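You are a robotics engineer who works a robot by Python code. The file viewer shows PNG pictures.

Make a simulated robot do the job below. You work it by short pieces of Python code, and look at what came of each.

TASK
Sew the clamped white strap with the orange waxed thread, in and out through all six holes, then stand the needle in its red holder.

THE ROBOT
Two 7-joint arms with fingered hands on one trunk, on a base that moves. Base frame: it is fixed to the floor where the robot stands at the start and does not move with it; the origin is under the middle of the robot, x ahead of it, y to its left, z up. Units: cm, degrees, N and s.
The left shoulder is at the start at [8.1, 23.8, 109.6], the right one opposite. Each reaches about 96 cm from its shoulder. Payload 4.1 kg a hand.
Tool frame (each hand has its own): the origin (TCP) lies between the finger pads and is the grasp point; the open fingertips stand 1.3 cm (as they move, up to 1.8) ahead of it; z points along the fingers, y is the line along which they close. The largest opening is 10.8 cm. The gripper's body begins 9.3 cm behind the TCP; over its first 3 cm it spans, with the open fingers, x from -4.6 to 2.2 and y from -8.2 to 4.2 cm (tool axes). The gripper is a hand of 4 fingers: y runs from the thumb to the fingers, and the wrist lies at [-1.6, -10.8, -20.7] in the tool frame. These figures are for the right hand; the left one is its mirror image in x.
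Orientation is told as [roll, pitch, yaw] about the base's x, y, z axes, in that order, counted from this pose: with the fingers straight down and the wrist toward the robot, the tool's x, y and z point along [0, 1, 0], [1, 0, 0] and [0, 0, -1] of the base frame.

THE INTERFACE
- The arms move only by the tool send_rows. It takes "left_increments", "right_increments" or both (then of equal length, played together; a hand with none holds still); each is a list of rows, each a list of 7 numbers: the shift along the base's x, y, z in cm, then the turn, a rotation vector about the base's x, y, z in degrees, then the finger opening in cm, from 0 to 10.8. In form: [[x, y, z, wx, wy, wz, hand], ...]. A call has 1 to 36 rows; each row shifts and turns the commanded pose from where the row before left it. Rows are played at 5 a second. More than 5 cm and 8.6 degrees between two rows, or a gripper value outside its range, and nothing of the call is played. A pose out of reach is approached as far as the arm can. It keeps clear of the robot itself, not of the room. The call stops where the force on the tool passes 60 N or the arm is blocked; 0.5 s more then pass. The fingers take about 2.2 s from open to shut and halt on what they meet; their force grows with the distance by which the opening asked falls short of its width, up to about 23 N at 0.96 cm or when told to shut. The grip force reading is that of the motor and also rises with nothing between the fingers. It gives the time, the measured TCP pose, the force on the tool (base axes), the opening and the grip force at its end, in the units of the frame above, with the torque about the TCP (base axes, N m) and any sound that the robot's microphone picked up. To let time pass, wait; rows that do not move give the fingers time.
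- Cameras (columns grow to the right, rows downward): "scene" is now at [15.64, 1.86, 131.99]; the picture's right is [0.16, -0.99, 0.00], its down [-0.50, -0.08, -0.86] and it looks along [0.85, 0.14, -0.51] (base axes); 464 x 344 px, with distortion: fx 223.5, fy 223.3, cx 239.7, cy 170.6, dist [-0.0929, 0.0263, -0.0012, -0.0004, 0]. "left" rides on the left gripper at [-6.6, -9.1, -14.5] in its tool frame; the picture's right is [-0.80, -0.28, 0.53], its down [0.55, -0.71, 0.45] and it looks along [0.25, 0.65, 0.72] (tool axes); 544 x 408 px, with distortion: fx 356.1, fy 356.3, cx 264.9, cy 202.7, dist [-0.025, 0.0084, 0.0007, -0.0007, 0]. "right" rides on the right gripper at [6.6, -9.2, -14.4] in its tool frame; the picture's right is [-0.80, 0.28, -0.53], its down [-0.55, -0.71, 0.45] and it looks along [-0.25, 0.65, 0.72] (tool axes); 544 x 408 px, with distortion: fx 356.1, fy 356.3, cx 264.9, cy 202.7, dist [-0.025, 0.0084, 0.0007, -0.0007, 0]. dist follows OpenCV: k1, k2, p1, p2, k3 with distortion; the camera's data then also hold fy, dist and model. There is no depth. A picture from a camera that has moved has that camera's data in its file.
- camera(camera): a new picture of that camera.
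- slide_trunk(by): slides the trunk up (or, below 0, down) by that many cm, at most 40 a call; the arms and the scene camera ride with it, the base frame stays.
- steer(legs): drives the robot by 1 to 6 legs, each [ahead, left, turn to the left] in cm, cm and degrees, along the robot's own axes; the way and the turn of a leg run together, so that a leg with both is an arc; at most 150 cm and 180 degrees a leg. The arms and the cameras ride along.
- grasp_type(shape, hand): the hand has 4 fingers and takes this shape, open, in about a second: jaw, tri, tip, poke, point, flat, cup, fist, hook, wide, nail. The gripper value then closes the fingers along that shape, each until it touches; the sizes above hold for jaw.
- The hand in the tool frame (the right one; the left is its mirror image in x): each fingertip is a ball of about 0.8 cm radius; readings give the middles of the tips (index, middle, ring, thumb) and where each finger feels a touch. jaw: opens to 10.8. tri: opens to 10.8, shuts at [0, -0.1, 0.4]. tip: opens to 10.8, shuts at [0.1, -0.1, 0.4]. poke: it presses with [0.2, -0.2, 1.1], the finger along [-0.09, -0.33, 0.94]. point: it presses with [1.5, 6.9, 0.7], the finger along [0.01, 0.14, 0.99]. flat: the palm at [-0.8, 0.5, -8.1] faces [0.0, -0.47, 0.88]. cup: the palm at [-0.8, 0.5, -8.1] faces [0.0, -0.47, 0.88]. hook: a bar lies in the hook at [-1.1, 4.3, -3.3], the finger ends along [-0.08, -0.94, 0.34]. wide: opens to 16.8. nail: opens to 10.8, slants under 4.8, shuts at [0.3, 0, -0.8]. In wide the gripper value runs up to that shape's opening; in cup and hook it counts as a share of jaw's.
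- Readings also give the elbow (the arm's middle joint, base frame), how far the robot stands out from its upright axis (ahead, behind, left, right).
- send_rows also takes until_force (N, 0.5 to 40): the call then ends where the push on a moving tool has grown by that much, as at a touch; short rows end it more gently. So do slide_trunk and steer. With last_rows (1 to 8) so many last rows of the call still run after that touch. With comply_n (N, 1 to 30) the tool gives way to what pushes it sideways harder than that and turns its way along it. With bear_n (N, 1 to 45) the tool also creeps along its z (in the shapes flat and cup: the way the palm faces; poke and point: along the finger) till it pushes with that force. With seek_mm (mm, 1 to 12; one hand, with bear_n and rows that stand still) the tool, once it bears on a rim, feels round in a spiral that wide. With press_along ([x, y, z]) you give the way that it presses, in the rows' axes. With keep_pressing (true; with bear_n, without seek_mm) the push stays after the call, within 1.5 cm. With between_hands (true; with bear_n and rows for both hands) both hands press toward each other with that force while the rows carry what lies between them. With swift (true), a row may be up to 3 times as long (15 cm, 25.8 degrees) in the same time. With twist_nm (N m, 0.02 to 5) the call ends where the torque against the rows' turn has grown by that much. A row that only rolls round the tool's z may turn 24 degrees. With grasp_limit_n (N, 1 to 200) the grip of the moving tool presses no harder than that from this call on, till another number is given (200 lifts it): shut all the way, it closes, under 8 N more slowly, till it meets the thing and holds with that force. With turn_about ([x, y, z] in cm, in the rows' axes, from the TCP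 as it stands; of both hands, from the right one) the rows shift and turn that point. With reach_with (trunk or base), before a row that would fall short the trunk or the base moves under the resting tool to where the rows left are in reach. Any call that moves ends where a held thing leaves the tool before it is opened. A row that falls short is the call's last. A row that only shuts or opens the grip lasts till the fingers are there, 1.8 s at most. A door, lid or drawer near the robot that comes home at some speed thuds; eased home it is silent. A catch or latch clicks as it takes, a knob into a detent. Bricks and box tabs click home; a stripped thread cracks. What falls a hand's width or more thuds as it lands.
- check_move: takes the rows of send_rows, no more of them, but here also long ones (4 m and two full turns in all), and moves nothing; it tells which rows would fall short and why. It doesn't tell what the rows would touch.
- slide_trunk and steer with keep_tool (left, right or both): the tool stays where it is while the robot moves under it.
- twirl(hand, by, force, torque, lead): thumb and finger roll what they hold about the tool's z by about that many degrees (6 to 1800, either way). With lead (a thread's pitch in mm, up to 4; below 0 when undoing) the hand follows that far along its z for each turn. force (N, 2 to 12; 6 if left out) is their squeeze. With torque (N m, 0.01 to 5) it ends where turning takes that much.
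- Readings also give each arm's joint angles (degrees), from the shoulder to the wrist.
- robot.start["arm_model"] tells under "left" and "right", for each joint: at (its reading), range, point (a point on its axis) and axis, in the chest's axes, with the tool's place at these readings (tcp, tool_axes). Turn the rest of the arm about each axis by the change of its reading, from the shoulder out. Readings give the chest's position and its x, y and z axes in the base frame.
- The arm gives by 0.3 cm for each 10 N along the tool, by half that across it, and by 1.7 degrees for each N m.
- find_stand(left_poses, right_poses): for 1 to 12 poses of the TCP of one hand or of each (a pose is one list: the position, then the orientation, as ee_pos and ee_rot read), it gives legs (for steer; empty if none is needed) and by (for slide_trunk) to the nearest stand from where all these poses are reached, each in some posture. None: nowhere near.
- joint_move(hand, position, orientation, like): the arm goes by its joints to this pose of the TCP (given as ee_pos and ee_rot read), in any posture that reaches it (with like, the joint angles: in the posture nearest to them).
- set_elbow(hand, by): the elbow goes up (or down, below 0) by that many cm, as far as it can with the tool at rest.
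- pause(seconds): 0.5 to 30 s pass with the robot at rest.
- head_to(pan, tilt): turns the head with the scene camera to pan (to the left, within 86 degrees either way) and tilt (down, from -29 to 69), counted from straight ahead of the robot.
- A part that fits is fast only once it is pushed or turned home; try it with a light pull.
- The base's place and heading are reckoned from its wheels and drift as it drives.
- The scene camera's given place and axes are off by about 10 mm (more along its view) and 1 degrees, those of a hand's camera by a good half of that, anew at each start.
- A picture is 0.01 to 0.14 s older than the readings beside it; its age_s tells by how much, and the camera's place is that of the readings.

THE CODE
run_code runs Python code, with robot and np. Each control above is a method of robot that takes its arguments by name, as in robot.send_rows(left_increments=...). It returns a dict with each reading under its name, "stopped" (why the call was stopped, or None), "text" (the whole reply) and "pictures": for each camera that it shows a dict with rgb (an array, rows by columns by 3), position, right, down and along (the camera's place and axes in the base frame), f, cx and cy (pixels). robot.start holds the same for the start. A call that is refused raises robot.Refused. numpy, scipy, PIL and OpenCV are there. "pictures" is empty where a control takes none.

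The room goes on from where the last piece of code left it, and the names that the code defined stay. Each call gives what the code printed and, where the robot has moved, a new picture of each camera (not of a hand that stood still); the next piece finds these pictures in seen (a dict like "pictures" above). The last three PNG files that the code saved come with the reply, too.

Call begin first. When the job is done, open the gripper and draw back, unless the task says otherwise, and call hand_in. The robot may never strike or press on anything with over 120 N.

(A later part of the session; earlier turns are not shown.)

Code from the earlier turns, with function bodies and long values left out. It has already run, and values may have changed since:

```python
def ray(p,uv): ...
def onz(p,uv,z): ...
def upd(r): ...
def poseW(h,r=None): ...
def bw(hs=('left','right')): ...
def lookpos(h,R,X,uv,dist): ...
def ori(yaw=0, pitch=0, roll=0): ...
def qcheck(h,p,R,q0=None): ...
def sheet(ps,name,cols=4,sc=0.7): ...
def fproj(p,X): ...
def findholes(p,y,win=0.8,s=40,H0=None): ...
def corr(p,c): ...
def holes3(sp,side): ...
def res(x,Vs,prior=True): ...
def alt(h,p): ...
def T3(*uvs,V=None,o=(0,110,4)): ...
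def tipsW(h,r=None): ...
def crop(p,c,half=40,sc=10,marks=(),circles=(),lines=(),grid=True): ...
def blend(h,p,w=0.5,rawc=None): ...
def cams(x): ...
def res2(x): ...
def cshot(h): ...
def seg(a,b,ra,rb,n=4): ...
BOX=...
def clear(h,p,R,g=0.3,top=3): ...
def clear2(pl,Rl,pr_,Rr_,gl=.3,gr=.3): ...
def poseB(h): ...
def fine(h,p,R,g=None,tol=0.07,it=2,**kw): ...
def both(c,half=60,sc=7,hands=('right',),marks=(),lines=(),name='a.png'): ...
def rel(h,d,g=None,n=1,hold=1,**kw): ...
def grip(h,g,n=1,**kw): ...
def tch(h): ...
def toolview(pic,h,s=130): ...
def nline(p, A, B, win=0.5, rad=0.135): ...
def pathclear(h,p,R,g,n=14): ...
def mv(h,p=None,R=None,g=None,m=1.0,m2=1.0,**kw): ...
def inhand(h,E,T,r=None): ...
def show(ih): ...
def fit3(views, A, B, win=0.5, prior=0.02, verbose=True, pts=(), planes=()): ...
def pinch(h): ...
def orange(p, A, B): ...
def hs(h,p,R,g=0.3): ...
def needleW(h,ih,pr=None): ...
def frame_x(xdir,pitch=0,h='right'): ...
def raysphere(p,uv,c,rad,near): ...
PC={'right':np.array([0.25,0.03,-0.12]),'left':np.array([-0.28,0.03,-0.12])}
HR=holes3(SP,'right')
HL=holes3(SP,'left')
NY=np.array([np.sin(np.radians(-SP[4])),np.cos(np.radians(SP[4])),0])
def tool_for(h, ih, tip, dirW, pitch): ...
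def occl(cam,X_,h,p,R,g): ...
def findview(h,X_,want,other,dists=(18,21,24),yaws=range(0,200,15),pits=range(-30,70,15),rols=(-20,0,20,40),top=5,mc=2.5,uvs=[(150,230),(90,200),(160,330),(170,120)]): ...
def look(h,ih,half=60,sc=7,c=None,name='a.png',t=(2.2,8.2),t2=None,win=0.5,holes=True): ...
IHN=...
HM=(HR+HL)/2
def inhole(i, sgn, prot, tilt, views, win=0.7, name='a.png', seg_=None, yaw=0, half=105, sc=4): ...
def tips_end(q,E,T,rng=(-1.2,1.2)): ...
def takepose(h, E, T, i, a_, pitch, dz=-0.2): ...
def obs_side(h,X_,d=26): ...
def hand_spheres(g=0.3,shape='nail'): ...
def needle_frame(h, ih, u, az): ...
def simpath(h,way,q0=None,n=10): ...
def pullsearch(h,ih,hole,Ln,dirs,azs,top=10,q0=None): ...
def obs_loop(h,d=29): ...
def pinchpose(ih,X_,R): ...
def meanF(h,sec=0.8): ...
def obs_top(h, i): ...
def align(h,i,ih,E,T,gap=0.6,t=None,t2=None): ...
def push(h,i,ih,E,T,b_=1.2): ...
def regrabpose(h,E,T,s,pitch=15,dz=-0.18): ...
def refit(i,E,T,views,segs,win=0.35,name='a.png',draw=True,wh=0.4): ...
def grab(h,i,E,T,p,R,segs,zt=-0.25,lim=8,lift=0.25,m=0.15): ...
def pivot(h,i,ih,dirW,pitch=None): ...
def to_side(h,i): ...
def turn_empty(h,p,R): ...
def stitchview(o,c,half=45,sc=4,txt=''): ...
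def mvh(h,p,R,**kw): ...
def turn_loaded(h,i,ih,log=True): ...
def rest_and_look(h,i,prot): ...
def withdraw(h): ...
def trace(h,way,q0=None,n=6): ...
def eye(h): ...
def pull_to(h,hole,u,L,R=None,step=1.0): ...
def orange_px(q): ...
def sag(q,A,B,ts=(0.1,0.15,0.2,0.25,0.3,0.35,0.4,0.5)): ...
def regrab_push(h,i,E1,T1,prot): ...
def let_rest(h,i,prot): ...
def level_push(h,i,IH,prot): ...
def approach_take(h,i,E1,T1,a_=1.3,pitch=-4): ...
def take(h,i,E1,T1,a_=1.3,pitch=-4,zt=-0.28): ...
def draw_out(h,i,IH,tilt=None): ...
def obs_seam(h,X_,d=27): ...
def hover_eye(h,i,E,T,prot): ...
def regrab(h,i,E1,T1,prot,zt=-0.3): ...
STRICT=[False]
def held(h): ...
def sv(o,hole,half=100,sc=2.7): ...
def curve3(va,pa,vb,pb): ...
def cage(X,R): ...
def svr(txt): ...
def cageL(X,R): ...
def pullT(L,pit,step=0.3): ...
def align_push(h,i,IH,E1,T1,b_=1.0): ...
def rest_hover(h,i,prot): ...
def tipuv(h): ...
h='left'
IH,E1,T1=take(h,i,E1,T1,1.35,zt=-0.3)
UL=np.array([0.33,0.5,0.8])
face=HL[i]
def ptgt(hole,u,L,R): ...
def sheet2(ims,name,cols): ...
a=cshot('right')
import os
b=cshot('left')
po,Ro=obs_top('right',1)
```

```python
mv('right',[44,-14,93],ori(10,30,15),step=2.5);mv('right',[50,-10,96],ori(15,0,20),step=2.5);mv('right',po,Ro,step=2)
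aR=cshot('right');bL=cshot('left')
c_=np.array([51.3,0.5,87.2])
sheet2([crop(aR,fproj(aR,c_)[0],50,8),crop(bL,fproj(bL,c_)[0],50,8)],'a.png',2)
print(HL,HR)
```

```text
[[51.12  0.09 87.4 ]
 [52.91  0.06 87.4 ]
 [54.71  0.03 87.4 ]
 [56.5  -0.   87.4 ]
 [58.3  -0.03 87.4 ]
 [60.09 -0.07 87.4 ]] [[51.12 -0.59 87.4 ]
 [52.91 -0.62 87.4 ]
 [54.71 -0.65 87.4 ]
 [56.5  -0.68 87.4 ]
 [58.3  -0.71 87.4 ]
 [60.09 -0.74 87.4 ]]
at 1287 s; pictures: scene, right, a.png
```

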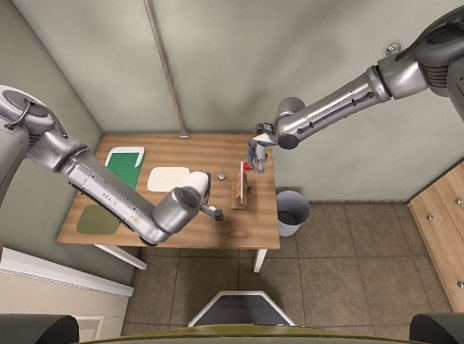

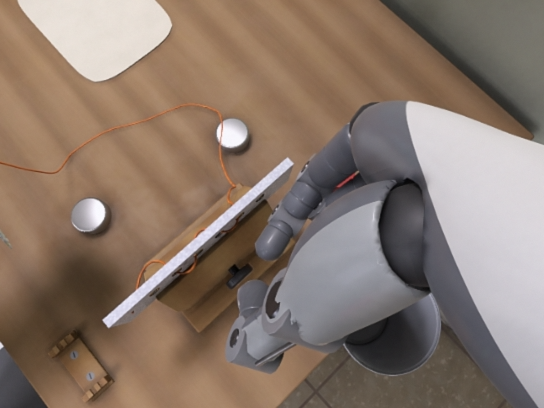

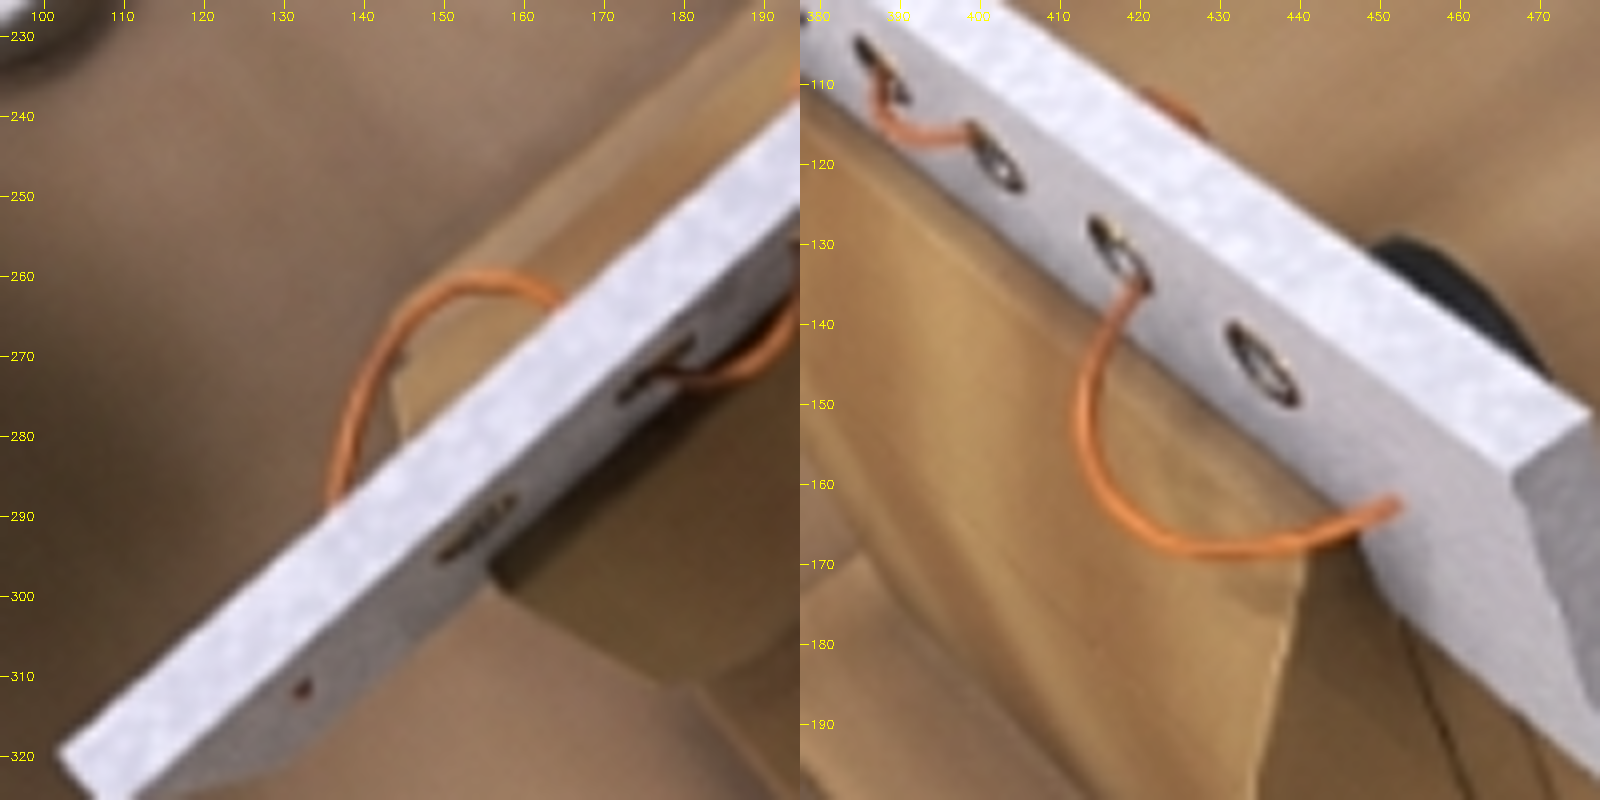

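```python
pl=[(452,162.5),(446,164.7),(438,167.5),(430,168.5),(423,167.3),(417,163),(413.7,156),(413.4,150),(415.5,143),(419.5,136)]
pr_=[(136.3,288),(137.5,282),(140,274),(144,266),(150,261.5),(155,260.3),(160,261.3),(164,263.5)]
C=curve3(aR,pr_,bL,pl)
def ony(p,uv,y):
    o_,d_=ray(p,uv);return o_+d_*(y-o_[1])/d_[1]
print('exit',ony(bL,(452,162.5),0.12),'h1',ony(bL,(435.3,145.3),0.09),'h2',ony(bL,(417.5,131.5),0.06),'entry',ony(bL,(419.5,136),0.06))
print('knot',onz(aR,(132.3,311.7),87.4),'h1',onz(aR,(154,291.5),87.4),'h2',onz(aR,(176.3,271.8),87.4))
print(np.linalg.norm(np.diff(C,axis=0),axis=1).sum())
```

```text
(136.3, 288) [50.27  0.48 86.53] [0.0, 0.0]
(137.5, 282) [50.54  0.76 86.4 ] [0.0, 0.0]
(140, 274) [50.96  1.07 86.3 ] [0.0, 0.0]
(144, 266) [51.51  1.27 86.4 ] [0.0, 0.0]
(150, 261.5) [51.99  1.2  86.47] [0.0, 0.0]
(155, 260.3) [52.22  1.14 86.04] [0.0, 0.0]
(160, 261.3) [52.33  1.   85.39] [0.0, 0.0]
(164, 263.5) [52.37  0.81 84.89] [0.0, 0.0]
exit [49.79  0.12 86.88] h1 [51.1   0.09 87.42] h2 [52.9   0.06 87.42] entry [52.91  0.06 86.98]
knot [49.38 -0.64 87.4 ] h1 [51.13 -0.63 87.4 ] h2 [52.94 -0.67 87.4 ]
3.7201382359690056
at 1287 s; pictures: none, as the robot has not moved
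```

```python
i=5;h='left';o='right'
po,Ro=obs_top('right',5);pre,Rp=tool_for(h,IH,HL[i]+NY*2,-NY,20);print(po,pre,clear(h,pre,Rp),clear2(pre,Rp,po,Ro,0.3,1.4))
trace('right',[(po,Ro)]);trace(h,[(pre+[0,4,2],Rp),(pre,Rp),(pre+[0,-5.5,0],Rp)])
mv('right',po,Ro,step=2)
mvh(h,pre+[0,4,2],Rp);mvh(h,pre,Rp);tch(h)
IH,E1,T1,a,b=look(h,IH,t=(5.4,8.1),t2=(5.4,8.1))
```

```text
[63.46 -4.41 92.36] [60.23  6.46 87.16] [(4.32, 'clamp'), (5.03, 'clampT'), (5.33, 'strap')] (8.37, (5, 2))
[63. -4. 92.] q [ 74.  34. -94.  79.  96. -44.  42.] margin 33 err 0.0 q6 [-27, -31, -35, -38, -41, -44] el [ 45. -34. 130.] [(4.46, 'strap')]
[60. 10. 89.] q [ 42.  44. -90. 102. -21. -59. 119.] margin 23 err 0.0 q6 [-76, -73, -70, -67, -63, -59] el [ 33.  45. 116.] [(8.77, 'clamp')]
[60.  6. 87.] q [ 33.  35. -78.  96. -23. -58. 107.] margin 43 err 0.0 q6 [-59, -59, -59, -59, -58, -58] el [ 29.  41. 110.] [(4.32, 'clamp')]
[60.  1. 87.] q [ 29.  25. -71.  92. -24. -60.  98.] margin 48 err 0.0 q6 [-58, -59, -59, -59, -60, -60] el [ 28.  36. 106.] [(-0.17, 'strap')]
left tips [-0.27, 0.6, -0.68] [-0.34, -0.51, -0.74] touch [[-0.22, 0.21, -0.29], None, None, [-0.16, 0.07, -0.15]] w 0.0 gf 3.5 F [ 0.4  -0.06  0.2 ] mean None
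  view 24.9 [0.01 0.  ];  view 24.4 [0.03 0.01];
  view 24.9 [0.01 0.  ];  view 24.5 [0. 0.];
c [-0.3   0.07 -0.2 ] d [-0.98 -0.05  0.19] s 4.27 ang -11.0 yaw -2.7 tip [60.17  1.94 87.21] dir [-0.02 -1.   -0.  ]
at 1292 s; pictures: scene, right, left, a.png
```

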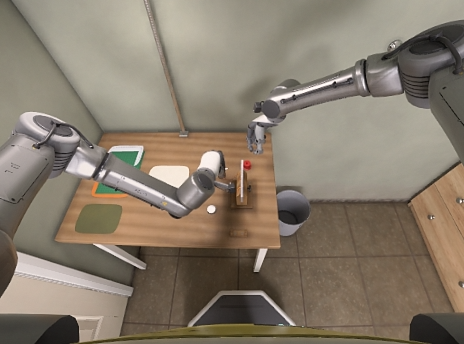

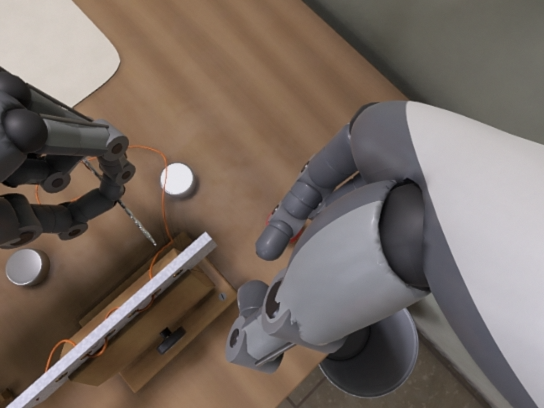

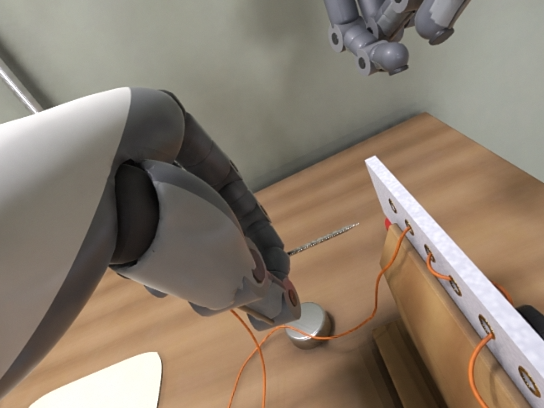

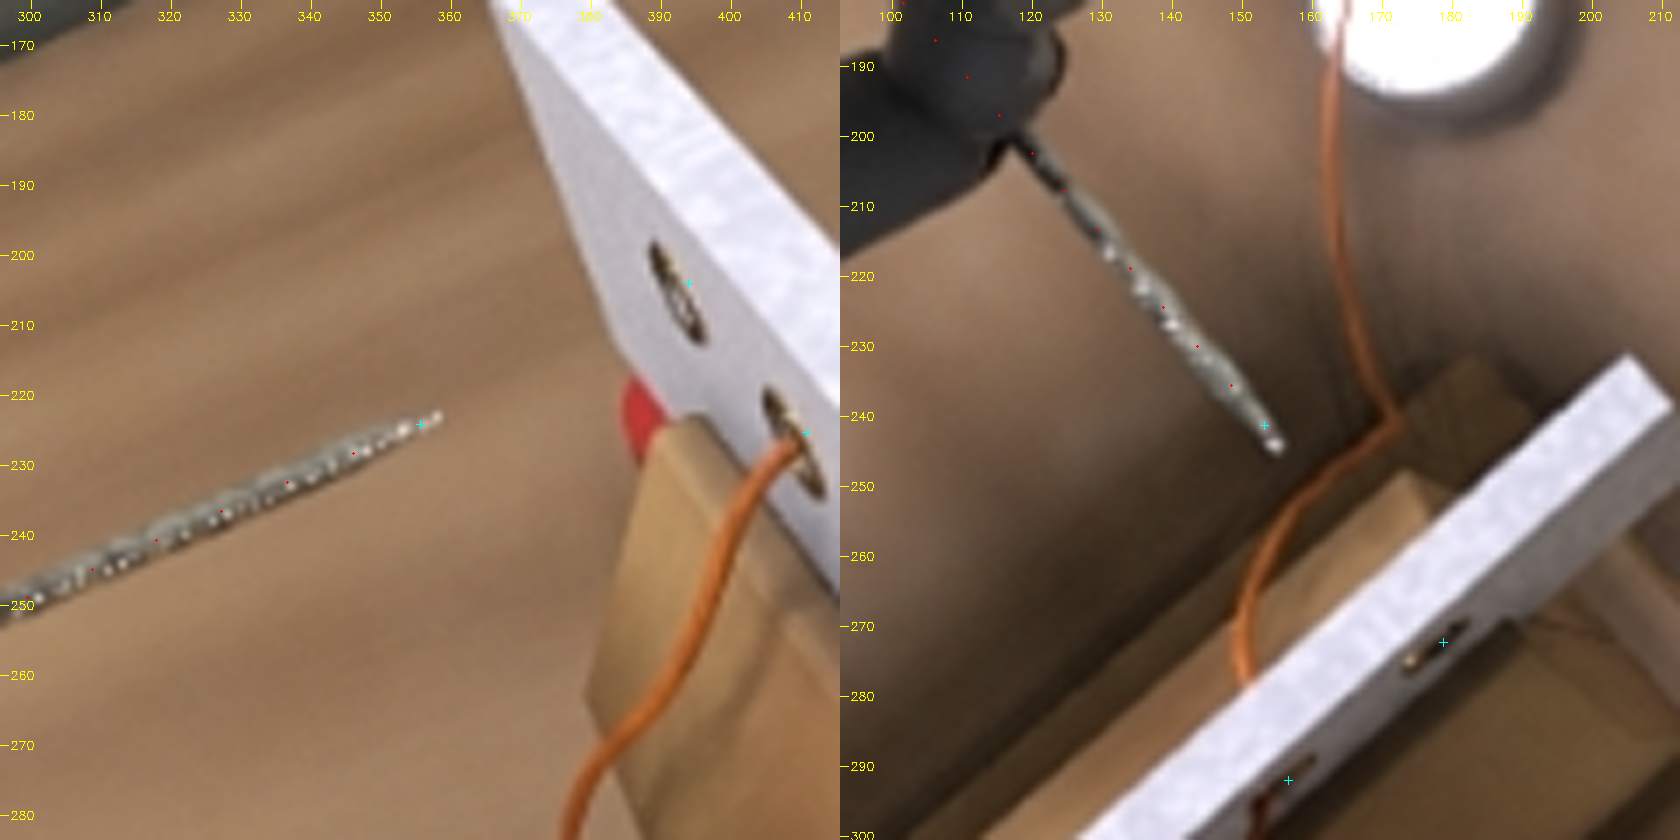

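```python
IH['s']+=0.2;E1,T1=needleW(h,IH)
IH,E1,T1,err=align(h,i,IH,E1,T1)
if np.hypot(err[0],err[2])>0.085: IH,E1,T1,err=align(h,i,IH,E1,T1)
```

```text
view 23.6 [-0.05 -0.04];  view 22.9 [-0.05 -0.06];
  view 23.6 [0. 0.];  view 23.0 [-0.01  0.  ];
c [-0.3   0.03 -0.2 ] d [-0.98 -0.05  0.19] s 4.47 ang -10.7 yaw -3.1 tip [60.05  0.44 87.52] dir [-0.03 -1.   -0.  ]
err [-0.05 -0.1   0.12]
  view 22.4 [0.09 0.1 ];  view 22.1 [0.09 0.09];
  view 22.4 [0.01 0.  ];  view 22.1 [0.01 0.  ];
c [-0.3  0.1 -0.2] d [-0.98 -0.04  0.18] s 4.48 ang -10.6 yaw -2.4 tip [60.16  0.55 87.34] dir [-0.01 -1.    0.01]
err [ 0.06  0.01 -0.06]
at 1295 s; pictures: scene, left, a.png
```

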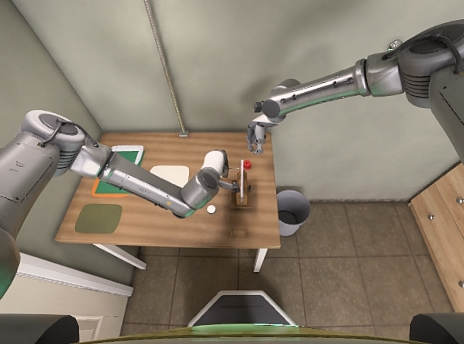

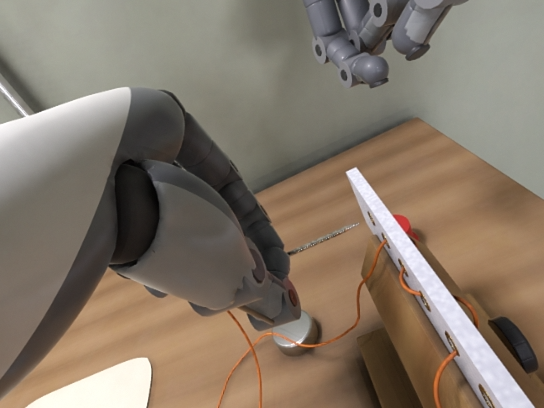

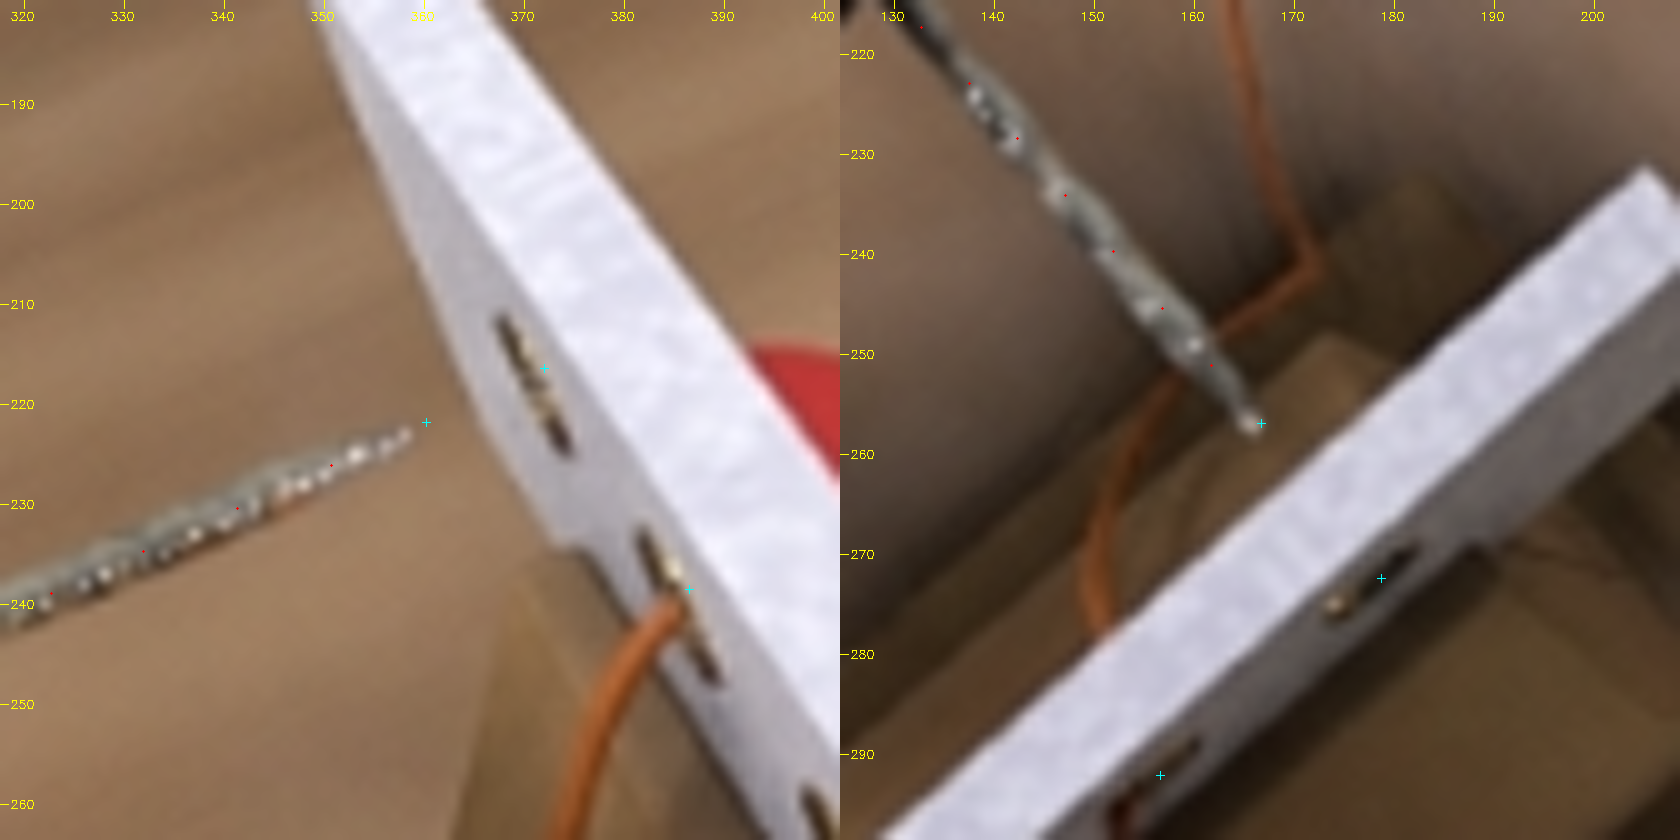

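```python
IH['s']-=0.08;E1,T1=needleW(h,IH)
prot,st=push(h,i,IH,E1,T1,1.05);print(st)
a=cshot(h);b=cshot(o);E1,T1=needleW(h,IH)
sheet([crop(q,fproj(q,HM[i])[0],70,6,lines=[(E1,T1)],marks=[T1]) for q in (a,b)],'b.png',2,1)
```

```text
left tips [-0.27, 0.6, -0.68] [-0.34, -0.51, -0.74] touch [[-0.23, 0.27, -0.23], None, None, [-0.2, 0.14, -0.2]] w 0.0 gf 3.9 F [0.5  0.63 0.  ] mean None
protrusion 2.562541430147047
None
at 1298 s; pictures: scene, left, b.png
```

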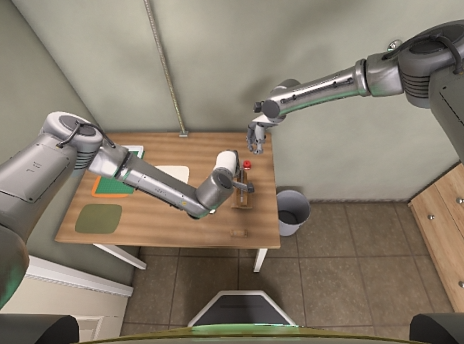

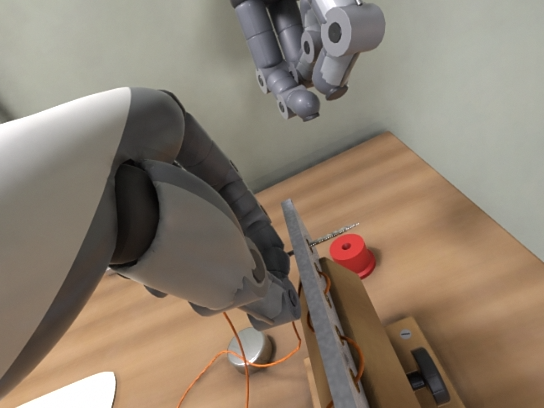

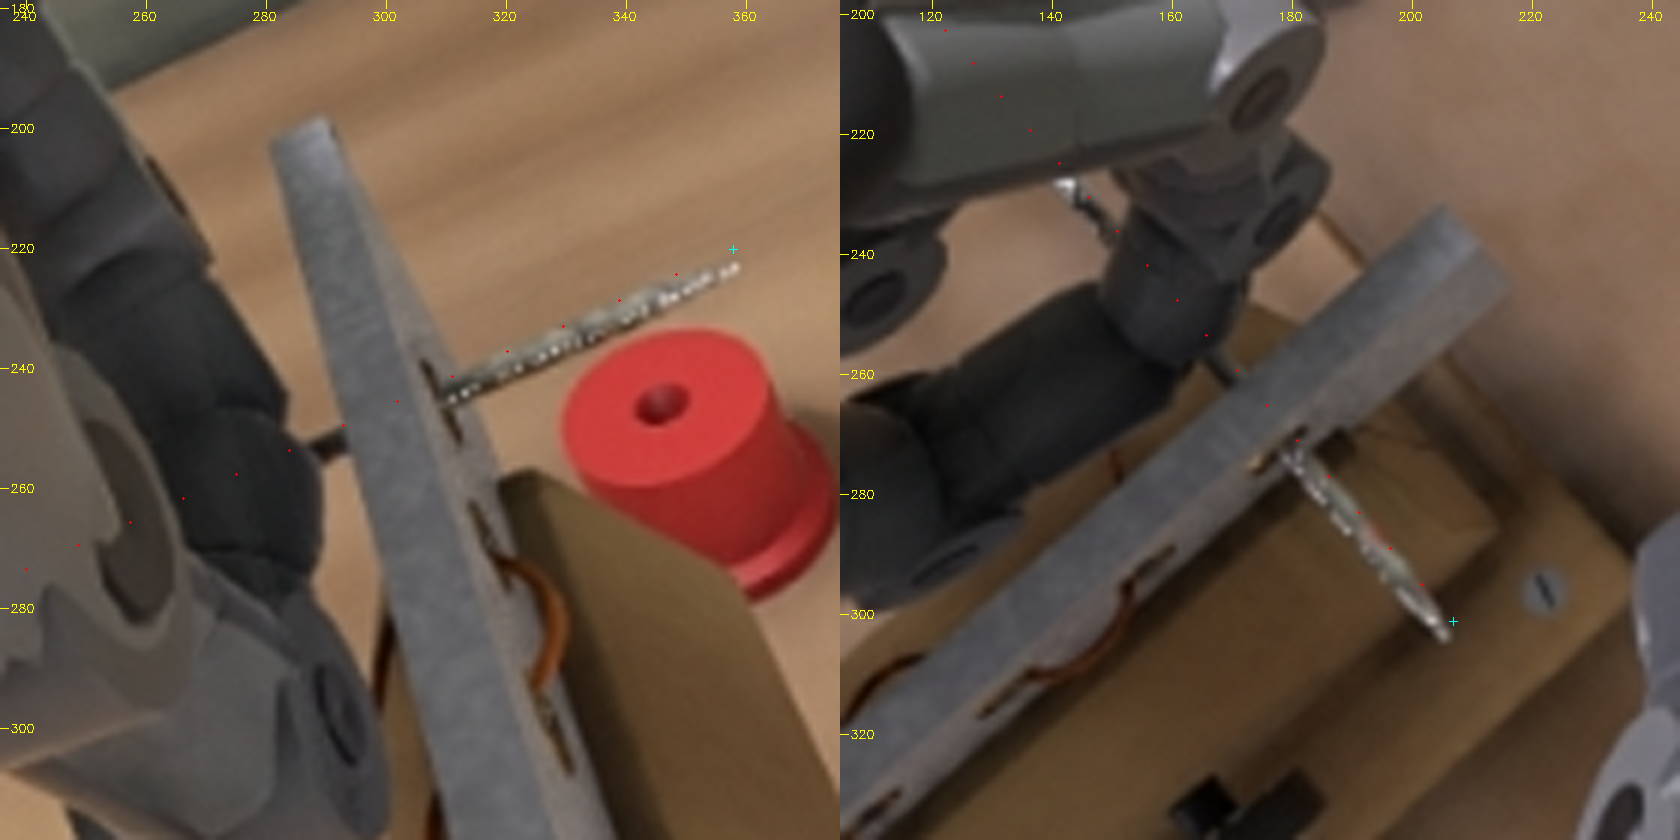

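```python
sgn=-1;prot=2.6
grip(h,1.25,1);upd(robot.pause(seconds=0.8));tch(h)
rel(h,[0,-sgn*0.4,1.0],hold=0,g=1.3);rel(h,[0,-sgn*0.5,0.1],hold=1)
a=cshot(h);b=cshot(o);t0=8.5-prot+0.5
E6,T6=inhole(i,sgn,prot,23,[a,b],seg_=[(t0,8.2),(t0,8.2)],half=70,sc=6,win=0.8,name='a.png')
rel(h,[0,1.5,3.5],n=4);print(E6,T6)
print(BOX); print(PC,IHN)
```

```text
left tips [-0.13, 1.5, -0.69] [-0.08, -1.48, -0.79] touch None w 1.14 gf 0.2 F [-0.03 -0.2  -0.4 ] mean [ 0.05 -0.16  0.06]
  view 22.7 [0.1  0.05];  view 24.7 [-0.05 -0.24];
  view 23.9 [ 0.03 -0.01];  view 24.6 [0. 0.];
tilt 26.0 yaw -6.0 off hole [ 0.05 -0.    0.09]
[60.76  4.62 85.02] [59.83 -2.96 88.75]
{'strap': ([48.1, -0.72, 84.8], [63.2, 0.08, 88.65]), 'clampT': ([50.5, -1.2, 84], [60.7, 0.6, 86.05]), 'clamp': ([50.5, -2.7, 76], [60.7, 2.1, 84.5]), 'base': ([49.9, -4.1, 76], [61.4, 3.6, 77.5]), 'knob': ([54, -4.5, 79], [57.2, -2, 83]), 'holder': ([65.5, -5.3, 76], [69.3, -1.5, 78.6]), 'table': ([35, -13.8, 70], [90, 70, 75.95]), 'w1': ([np.float64(47.48913561667047), np.float64(9.393740801791171), np.float64(75.9)], [np.float64(50.68913561667047), np.float64(12.59374080179117), np.float64(77.5)]), 'w2': ([np.float64(62.746409130989655), np.float64(6.0737578215802355), np.float64(75.9)], [np.float64(65.94640913098965), np.float64(9.273757821580235), np.float64(77.5)]), 'wall': ([-100, 66, 0], [200, 80, 250]), 'back': ([89, -200, 0], [100, 200, 250]), 'lamp': ([54, -1, 151], [64, 55, 158]), 'post1': ([38.85, -2.1, 76], [41.3, -1.45, 77.7]), 'post2': ([38.85, 3.0, 76], [41.35, 3.65, 77.7]), 'restb': ([38.85, -2.1, 76], [41.35, 3.65, 76.55]), 'pole': ([84, 26, 76], [90, 36, 160]), 'trunk': ([-15, -16, 0], [9, 16, 125]), 'chest': ([-15, -30, 118], [20, 30, 170]), 'rail': ([80, -120, 95], [95, -45, 125])}
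{'right': array([ 0.25,  0.03, -0.12]), 'left': array([-0.28,  0.03, -0.12])} {'right': {'c': array([ 0.25,  0.08, -0.1 ]), 'd': array([ 0.98, -0.03,  0.2 ]), 's': 0}, 'left': {'c': array([-0.28,  0.08, -0.1 ]), 'd': array([-0.98, -0.03,  0.2 ]), 's': 0}}
at 1303 s; pictures: scene, left, a.png
```

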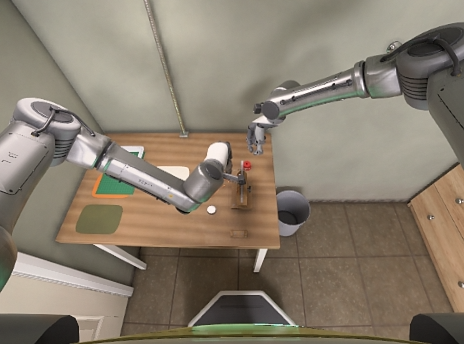

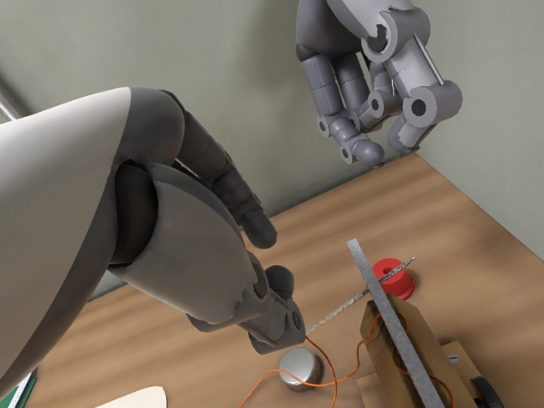

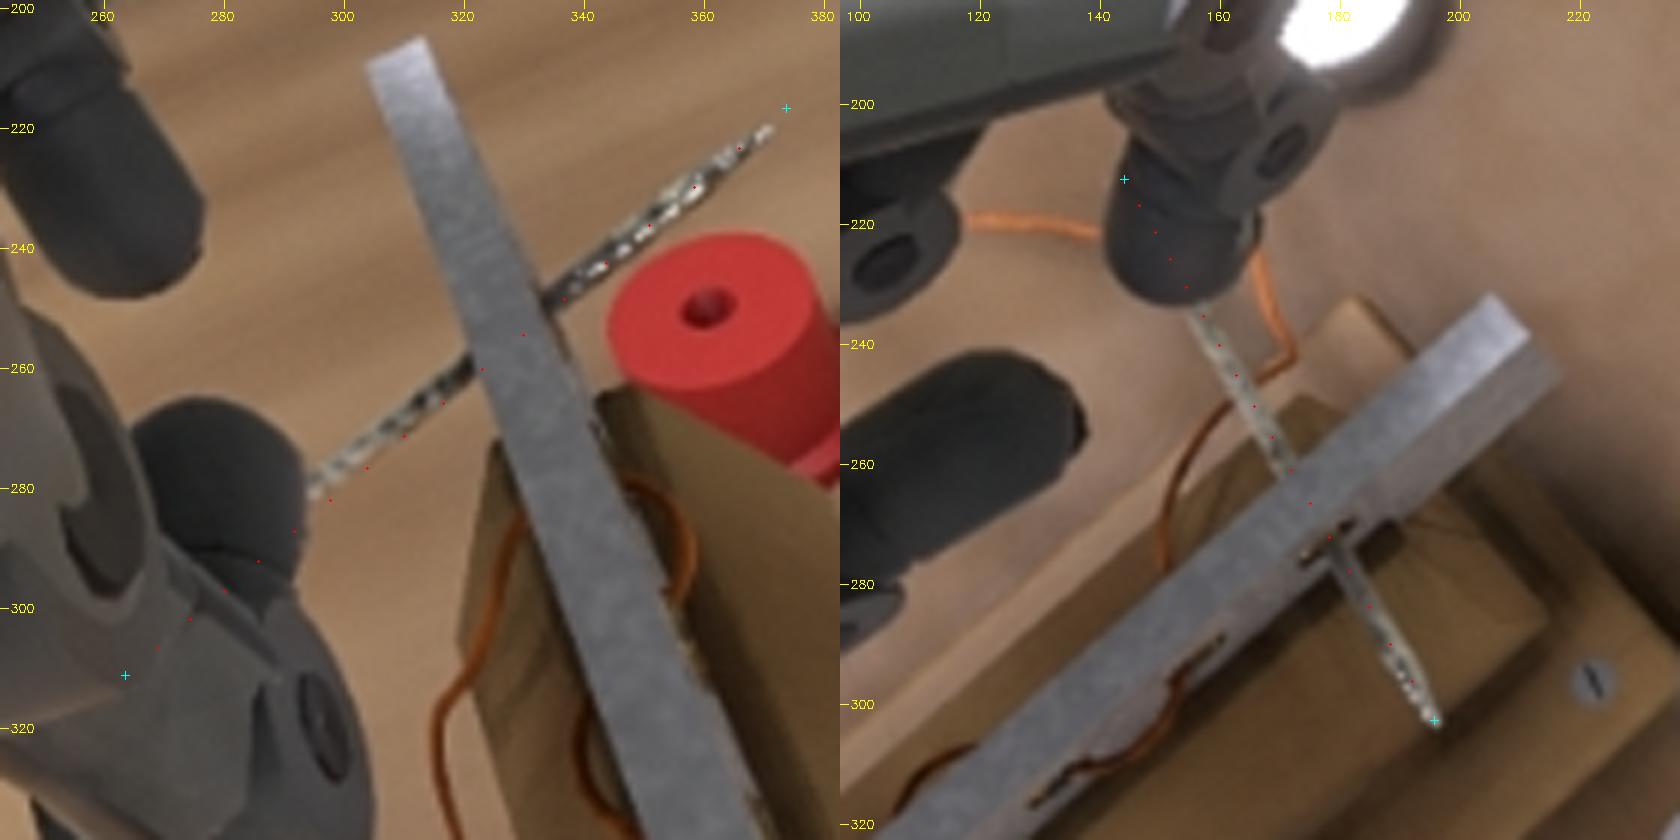

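```python
Rl=ori(-45,25,-5);pl_=lookpos('left',Rl,[51.5,0.6,86.8],(400,215),22);print(pl_,clear('left',pl_,Rl,1.4))
trace('left',[(np.array([54,11,93.]),ori(-10,20,-5)),(pl_,Rl)])
mv('left',[54,11,93],ori(-10,20,-5),g=1.4,step=2.5);mv('left',pl_,Rl,step=2)
po,Ro=obs_side('right',np.array([51.5,0.6,86.8]),22);print(po,clear('right',po,Ro,1.4))
mv('right',[54,-10,96],ori(15,0,20),step=2.5);mv('right',[42,-10,91],Ro,step=2.5);mv('right',po,Ro,step=2)
vL=cshot('left');vS=cshot('right');c_=np.array([51.3,0.5,87.0])
sheet2([crop(vL,fproj(vL,c_)[0],50,8),crop(vS,fproj(vS,c_)[0],50,8)],'a.png',2)
```

```text
[54.52  8.32 89.77] [(6.71, 'strap'), (7.69, 'clamp'), (7.72, 'clampT')]
[54. 11. 93.] q [ 44.  50. -95. 117. -21. -66. 110.] margin 27 err 0.0 q6 [-70, -69, -69, -68, -67, -66] el [ 32.  48. 119.] [(11.09, 'strap')]
[55.  8. 90.] q [ 33.  51. -77.  99. -42. -13. 103.] margin 29 err 0.0 q6 [-58, -49, -41, -32, -23, -13] el [ 27.  50. 116.] [(6.85, 'strap')]
[45.18 -8.01 86.41] [(7.06, 'strap'), (7.42, 'clamp'), (7.69, 'post1')]
at 1312 s; pictures: scene, right, left, a.png
```

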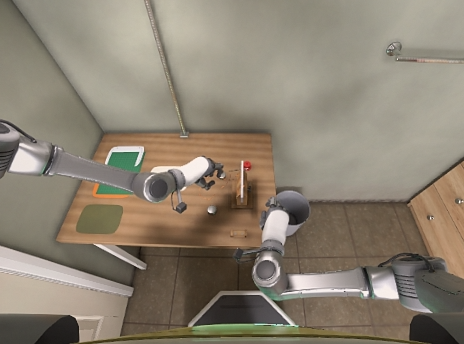

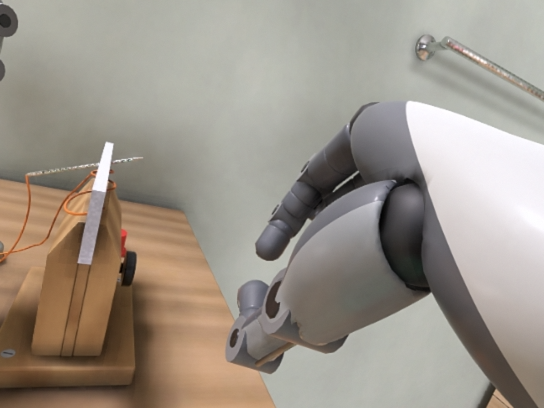

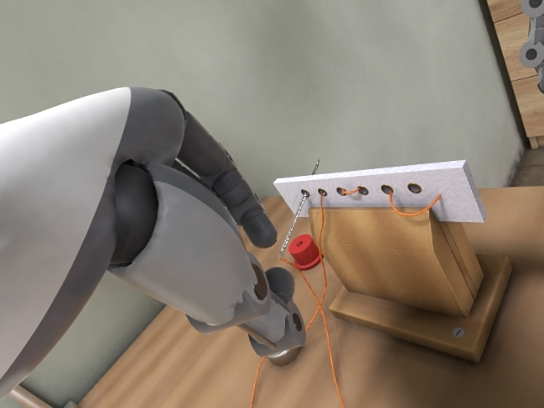

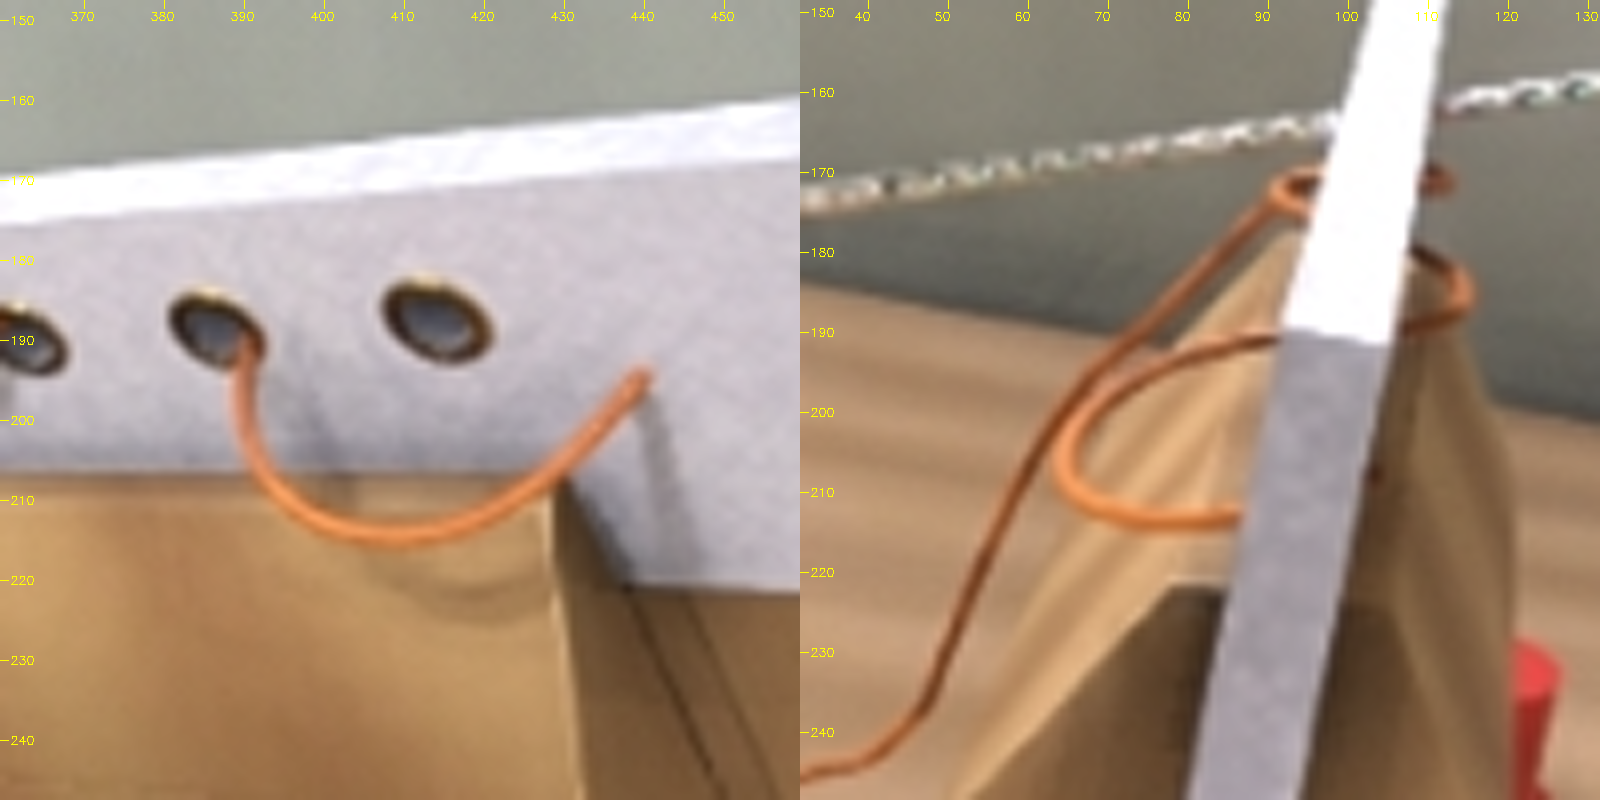

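```python
from scipy.optimize import least_squares
from scipy.interpolate import CubicSpline
def pdist(P,Q):
    a_=Q[:-1];b_=Q[1:];ab=b_-a_;t=np.clip(((P[:,None]-a_[None])*ab[None]).sum(2)/((ab*ab).sum(1)[None]+1e-9),0,1)
    return np.linalg.norm(P[:,None]-(a_[None]+t[...,None]*ab[None]),axis=2).min(1)
def fitcurve(obs,init,fix=()):
    init=np.array(init,float);n=len(init);tt=np.linspace(0,n-1,60)
    def res(x):
        K=x[:3*n].reshape(n,3);Cc=CubicSpline(np.arange(n),K)(tt);out=[]
        for k,(v,pts) in enumerate(obs):
            Q=np.array([fproj(v,c)[0] for c in Cc])+x[3*n+2*k:3*n+2*k+2];out+=list(pdist(np.array(pts,float),Q));out+=list(0.7*x[3*n+2*k:3*n+2*k+2])
        L=np.linalg.norm(np.diff(K,axis=0),axis=1);out+=list(3*(L-L.mean()))
        for k,p_,w in fix: out+=list(w*(K[k]-p_))
        out+=list(0.1*(K-init).ravel())
        return np.array(out)
    s=least_squares(res,np.r_[init.ravel(),np.zeros(2*len(obs))]);K=s.x[:3*n].reshape(n,3);Cc=CubicSpline(np.arange(n),K)(tt)
    print('rms',np.sqrt(np.mean(s.fun**2)).round(2),'len',np.linalg.norm(np.diff(Cc,axis=0),axis=1).sum().round(2),'offs',s.x[3*n:].round(1));return K,Cc
pvL=[(439.7,194.7),(435,200),(429,206.3),(421,211.7),(410,214.3),(401,213),(394.5,209),(390.5,203),(389.6,196),(390.5,190.5)]
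pvS=[(86,213.2),(80,213.8),(74,213.5),(68,211.5),(64.7,206.5),(66.5,201),(71,196.7),(78,193.5),(85,191.7),(91,190.8)]
ex=ony(vL,(439.7,194.7),0.12);en=ony(vL,(390.5,190.5),0.06);print(ex,en,ony(vL,(414.3,187.5),0.09))
K,Cc=fitcurve([(vL,pvL),(vS,pvS),(aR,pr_),(bL,pl)],[ex,[50.3,0.8,86.6],[51.2,1.4,86.4],[52.2,1.3,86.5],[52.7,0.7,86.9],en],fix=[(0,ex,15),(5,en,15)])
print(K)
A_=np.array([49.35,-0.6,87.4]);s_=np.linalg.norm(ex-A_)+np.r_[0,np.cumsum(np.linalg.norm(np.diff(Cc,axis=0),axis=1))]
for k in range(0,60,4): print(round(s_[k],2),Cc[k],round(np.linalg.norm(Cc[k]-A_),2))
```

```text
[49.79  0.12 86.81] [52.67  0.06 87.24] [51.06  0.09 87.39]
rms 0.15 len 4.32 offs [ 0.1  0.2  0.4 -0.   0.5  0.3 -0.1 -0.3]
[[49.8   0.1  86.81]
 [50.35  0.62 86.46]
 [51.04  1.16 86.34]
 [51.85  1.27 86.59]
 [52.47  0.81 86.91]
 [52.67  0.05 87.24]]
1.03 [49.8   0.1  86.81] 1.02
1.29 [49.97  0.24 86.68] 1.27
1.57 [50.16  0.42 86.56] 1.55
1.88 [50.36  0.63 86.45] 1.85
2.19 [50.57  0.83 86.37] 2.15
2.49 [50.81  1.02 86.33] 2.43
2.79 [51.07  1.17 86.34] 2.69
3.09 [51.34  1.27 86.4 ] 2.91
3.39 [51.62  1.3  86.5 ] 3.09
3.68 [51.89  1.26 86.61] 3.24
3.97 [52.13  1.15 86.72] 3.35
4.25 [52.33  0.98 86.82] 3.42
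4.55 [52.5   0.76 86.93] 3.46
4.84 [52.61  0.52 87.04] 3.47
5.13 [52.67  0.25 87.15] 3.44
at 1312 s; pictures: none, as the robot has not moved
```

```python
PB=np.array([-0.3,0.03,-0.68])
X0=np.array([51.35,1.27,86.4])
BOX['needle']=([59.7,-3.1,84.8],[61,4.8,88.9])
for yaw,pit in [(-90,60),(-90,70),(-120,60),(-120,70),(-135,65),(-45,65),(-20,65)]:
    R=ori(yaw,pit,0);p=X0-R@PB
    q=qcheck('left',p,R);print(yaw,pit,p,clear('left',p,R,1.0,3),q)
```

```text
-90 60 [51.65  0.7  86.03] [(-0.36, 'strap'), (-0.11, 'clamp'), (0.59, 'clampT')] (array([  64.,   18., -144.,   43., -107.,  -89.,  172.]), np.float64(11.87), 0, array([ 42.29,  27.62, 118.89]))
-90 70 [51.65  0.64 86.14] [(-0.41, 'clamp'), (-0.03, 'strap'), (0.38, 'clampT')] (array([  56.,   16., -135.,   29., -112.,  -97.,  172.]), np.float64(14.12), 0, array([ 39.14,  27.46, 113.98]))
-120 60 [51.32  0.62 86.03] [(-0.37, 'clamp'), (-0.26, 'strap'), (0.44, 'clampT')] (array([  57.,    8., -101.,    9., -164., -108.,  172.]), np.float64(22.46), 0, array([ 39.82,  20.98, 114.71]))
-120 70 [51.3   0.58 86.14] [(-0.68, 'clamp'), (-0.02, 'strap'), (0.26, 'clampT')] (array([  54.,   11.,  -88.,   12., -164., -109.,  172.]), np.float64(25.34), 0, array([ 39.36,  23.32, 113.94]))
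-135 65 [51.14  0.63 86.09] [(-0.81, 'clamp'), (-0.36, 'needle'), (-0.05, 'strap')] (array([  60.,   10.,  -93.,   14., -164., -110.,  172.]), np.float64(27.98), 0, array([ 41.17,  21.78, 116.62]))
-45 65 [51.99  1.06 86.09] [(-0.56, 'clamp'), (-0.02, 'strap'), (0.36, 'clampT')] (array([  39.,   33., -101.,   68., -103.,  -66.,  165.]), np.float64(0.0), 7, array([ 31.57,  39.41, 110.46]))
-20 65 [52.02  1.35 86.09] [(-0.4, 'clamp'), (0.13, 'clampT'), (0.17, 'strap')] (array([ 23.,  27., -83.,  72., -95., -68., 141.]), np.float64(0.0), 31, array([ 22.92,  37.17, 103.69]))
at 1312 s; pictures: none, as the robot has not moved
```

```python
BOX['clamp']=([50.5,-2.7,76],[60.7,2.1,83.0]);BOX['clampM']=([50.5,-1.9,82],[60.7,1.3,84.8])
PT=np.array([-0.28,0.03,-0.25])
X0=np.array([51.27,1.25,86.38])
for yaw,pit,rol in [(-45,55,0),(-50,50,0),(-55,55,0),(-60,45,0),(-60,55,0),(-40,45,0),(-45,55,10),(-45,55,-10),(-30,50,0)]:
    R=ori(yaw,pit,rol);p=X0-R@PT
    q=qcheck('left',p,R);print(yaw,pit,rol,R[:,0].round(2),clear('left',p,R,0.9,3),q[:3])
for pit in (0,20,40,55):
  for yy in (1.8,1.0):
    R=ori(0,pit,0);p=np.array([51.1,yy,87.4])-R@PT;print(pit,yy,clear('left',p,R,0.1,2),qcheck('left',p,R)[:3])
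```

```text
-45 55 0 [0.71 0.71 0.  ] [(-0.05, 'strap'), (0.31, 'clampM'), (0.69, 'clampT')] (array([ 39.,  38., -98.,  78., -99., -53., 159.]), np.float64(0.0), 13)
-50 50 0 [0.77 0.64 0.  ] [(-0.23, 'strap'), (0.47, 'clampM'), (0.8, 'clampT')] (array([  44.,   40., -101.,   80.,  -99.,  -47.,  162.]), np.float64(0.0), 10)
-55 55 0 [0.82 0.57 0.  ] [(-0.1, 'strap'), (0.41, 'clampM'), (0.82, 'clampT')] (array([  48.,   37., -108.,   74., -103.,  -57.,  171.]), np.float64(0.0), 1)
-60 45 0 [0.87 0.5  0.  ] [(-0.46, 'strap'), (0.67, 'clampM'), (0.73, 'clampT')] (array([  55.,   39., -112.,   79., -102.,  -46.,  172.]), np.float64(0.17), 0)
-60 55 0 [0.87 0.5  0.  ] [(-0.13, 'strap'), (0.45, 'clampM'), (0.84, 'clampT')] (array([  54.,   35., -117.,   71., -102.,  -61.,  172.]), np.float64(1.41), 0)
-40 45 0 [0.64 0.77 0.  ] [(-0.27, 'strap'), (0.49, 'clampM'), (0.71, 'clampT')] (array([ 30.,  40., -84.,  87., -89., -37., 141.]), np.float64(0.0), 31)
-45 55 10 [0.7  0.7  0.17] [(-0.33, 'strap'), (0.4, 'clampM'), (0.79, 'clampT')] (array([ 38.,  38., -96.,  79., -99., -52., 148.]), np.float64(0.0), 24)
-45 55 -10 [ 0.7   0.7  -0.17] [(0.23, 'strap'), (0.25, 'clampM'), (0.6, 'clampT')] (array([ 40.,  38., -99.,  77., -98., -54., 169.]), np.float64(0.0), 3)
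-30 50 0 [0.5  0.87 0.  ] [(-0.05, 'strap'), (0.29, 'clampM'), (0.52, 'clampT')] (array([ 25.,  35., -82.,  85., -86., -48., 134.]), np.float64(0.0), 38)
0 1.8 [(0.7, 'strap'), (1.41, 'clampT')] (array([ 44.,  30., -87., 110.,   6., -84.,  99.]), np.float64(0.0), 31)
0 1.0 [(-0.09, 'strap'), (1.06, 'clampT')] (array([ 44.,  29., -88., 109.,   7., -84.,  99.]), np.float64(0.0), 31)
20 1.8 [(0.82, 'strap'), (1.19, 'clampT')] (array([ 24.,  24., -77., 104., -30., -79.,  90.]), np.float64(0.0), 36)
20 1.0 [(0.02, 'strap'), (0.82, 'clampT')] (array([ 24.,  23., -77., 103., -30., -80.,  90.]), np.float64(0.0), 35)
40 1.8 [(0.78, 'strap'), (0.93, 'clampT')] (array([ 14.,  21., -72.,  92., -62., -70., 100.]), np.float64(0.0), 44)
40 1.0 [(0.01, 'strap'), (0.48, 'clampT')] (array([ 14.,  20., -72.,  91., -62., -70., 100.]), np.float64(0.0), 43)
55 1.8 [(0.71, 'strap'), (0.74, 'clampT')] (array([ 12.,  19., -72.,  81., -82., -71., 115.]), np.float64(0.0), 42)
55 1.0 [(-0.08, 'strap'), (0.22, 'clampT')] (array([ 13.,  18., -72.,  80., -82., -71., 115.]), np.float64(0.0), 41)
at 1312 s; pictures: none, as the robot has not moved
```

```python
h='left';o='right';STRICT[0]=False
R1=ori(-45,55,0);X0=np.array([51.34,1.27,86.4]);p1=X0-R1@PT
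Rr=ori(15,-30,20);pr1=lookpos('right',Rr,np.array([50.5,1.0,87.2]),(120,230),24.5);print(pr1,clear('right',pr1,Rr,1.4),clear2(p1,R1,pr1,Rr,1.0,1.4))
trace('left',[(p1-4*R1[:,2],R1),(p1,R1)])
mv('right',[44,-11,93],ori(10,30,15),step=2.5);mv('right',[50,-10,96],ori(15,0,20),step=2.5);mv('right',pr1,Rr,step=2)
mv('left',p1-4*R1[:,2],R1,g=1.0,step=1.5);mv('left',p1-1.5*R1[:,2],R1,step=1,m=0.3);fine('left',p1-1.5*R1[:,2],R1,it=1)
def two(c=(51.2,0.5,87.0),half=50,sc=8,marks=(),name='a.png',ret=False):
    global vL,vR
    vL=cshot('left');vR=cshot('right');ims_=[crop(v,fproj(v,np.array(c))[0],half,sc,marks=list(marks)) for v in (vL,vR)]
    if ret: return ims_
    sheet2(ims_,name,2)
def tp(h,P): p,R=poseW(h);return p+R@P
two(marks=[X0,tp(h,PT),HL[0]]);bw()
```

```text
[55.12 -7.49 91.59] [(3.18, 'needle'), (5.15, 'strap'), (6.38, 'clampT')] (7.45, (2, 0))
[49.  4. 89.] q [  36.   44.  -95.   86. -100.  -51.  156.] margin 16 err 0.0 q6 [-30, -32, -36, -40, -46, -51] el [ 29.  46. 113.] [(2.81, 'strap')]
[52.  1. 86.] q [  38.   38.  -96.   78. -100.  -52.  159.] margin 13 err 0.0 q6 [-52, -52, -52, -52, -52, -52] el [ 31.  42. 112.] [(0.08, 'strap')]
t 1320.5 stopped: None
  left [50.72  2.23 87.01] [  0.4 -55.1 -45.8] F [-0.7 -0.6 -0.6] w 0.97 gf 0.1 q [44.5, 38.6, -107.9, 81.3, -91.6, -60.2, 155.9] el [ 33.59  42.28 114.55]
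  right [54.95 -7.43 91.54] [23.  28.2 26.1] F [-0.85 -0.99  0.  ] w 1.25 gf 0.1 q [92.2, 35.8, -130.3, 101.9, 88.6, -12.6, 66.7] el [ 45.94 -33.13 141.05]
  >> ["left joints allow a turn about the tool's z of: [280.0, -190.0]"]
at 1321 s; pictures: scene, right, left, a.png
```

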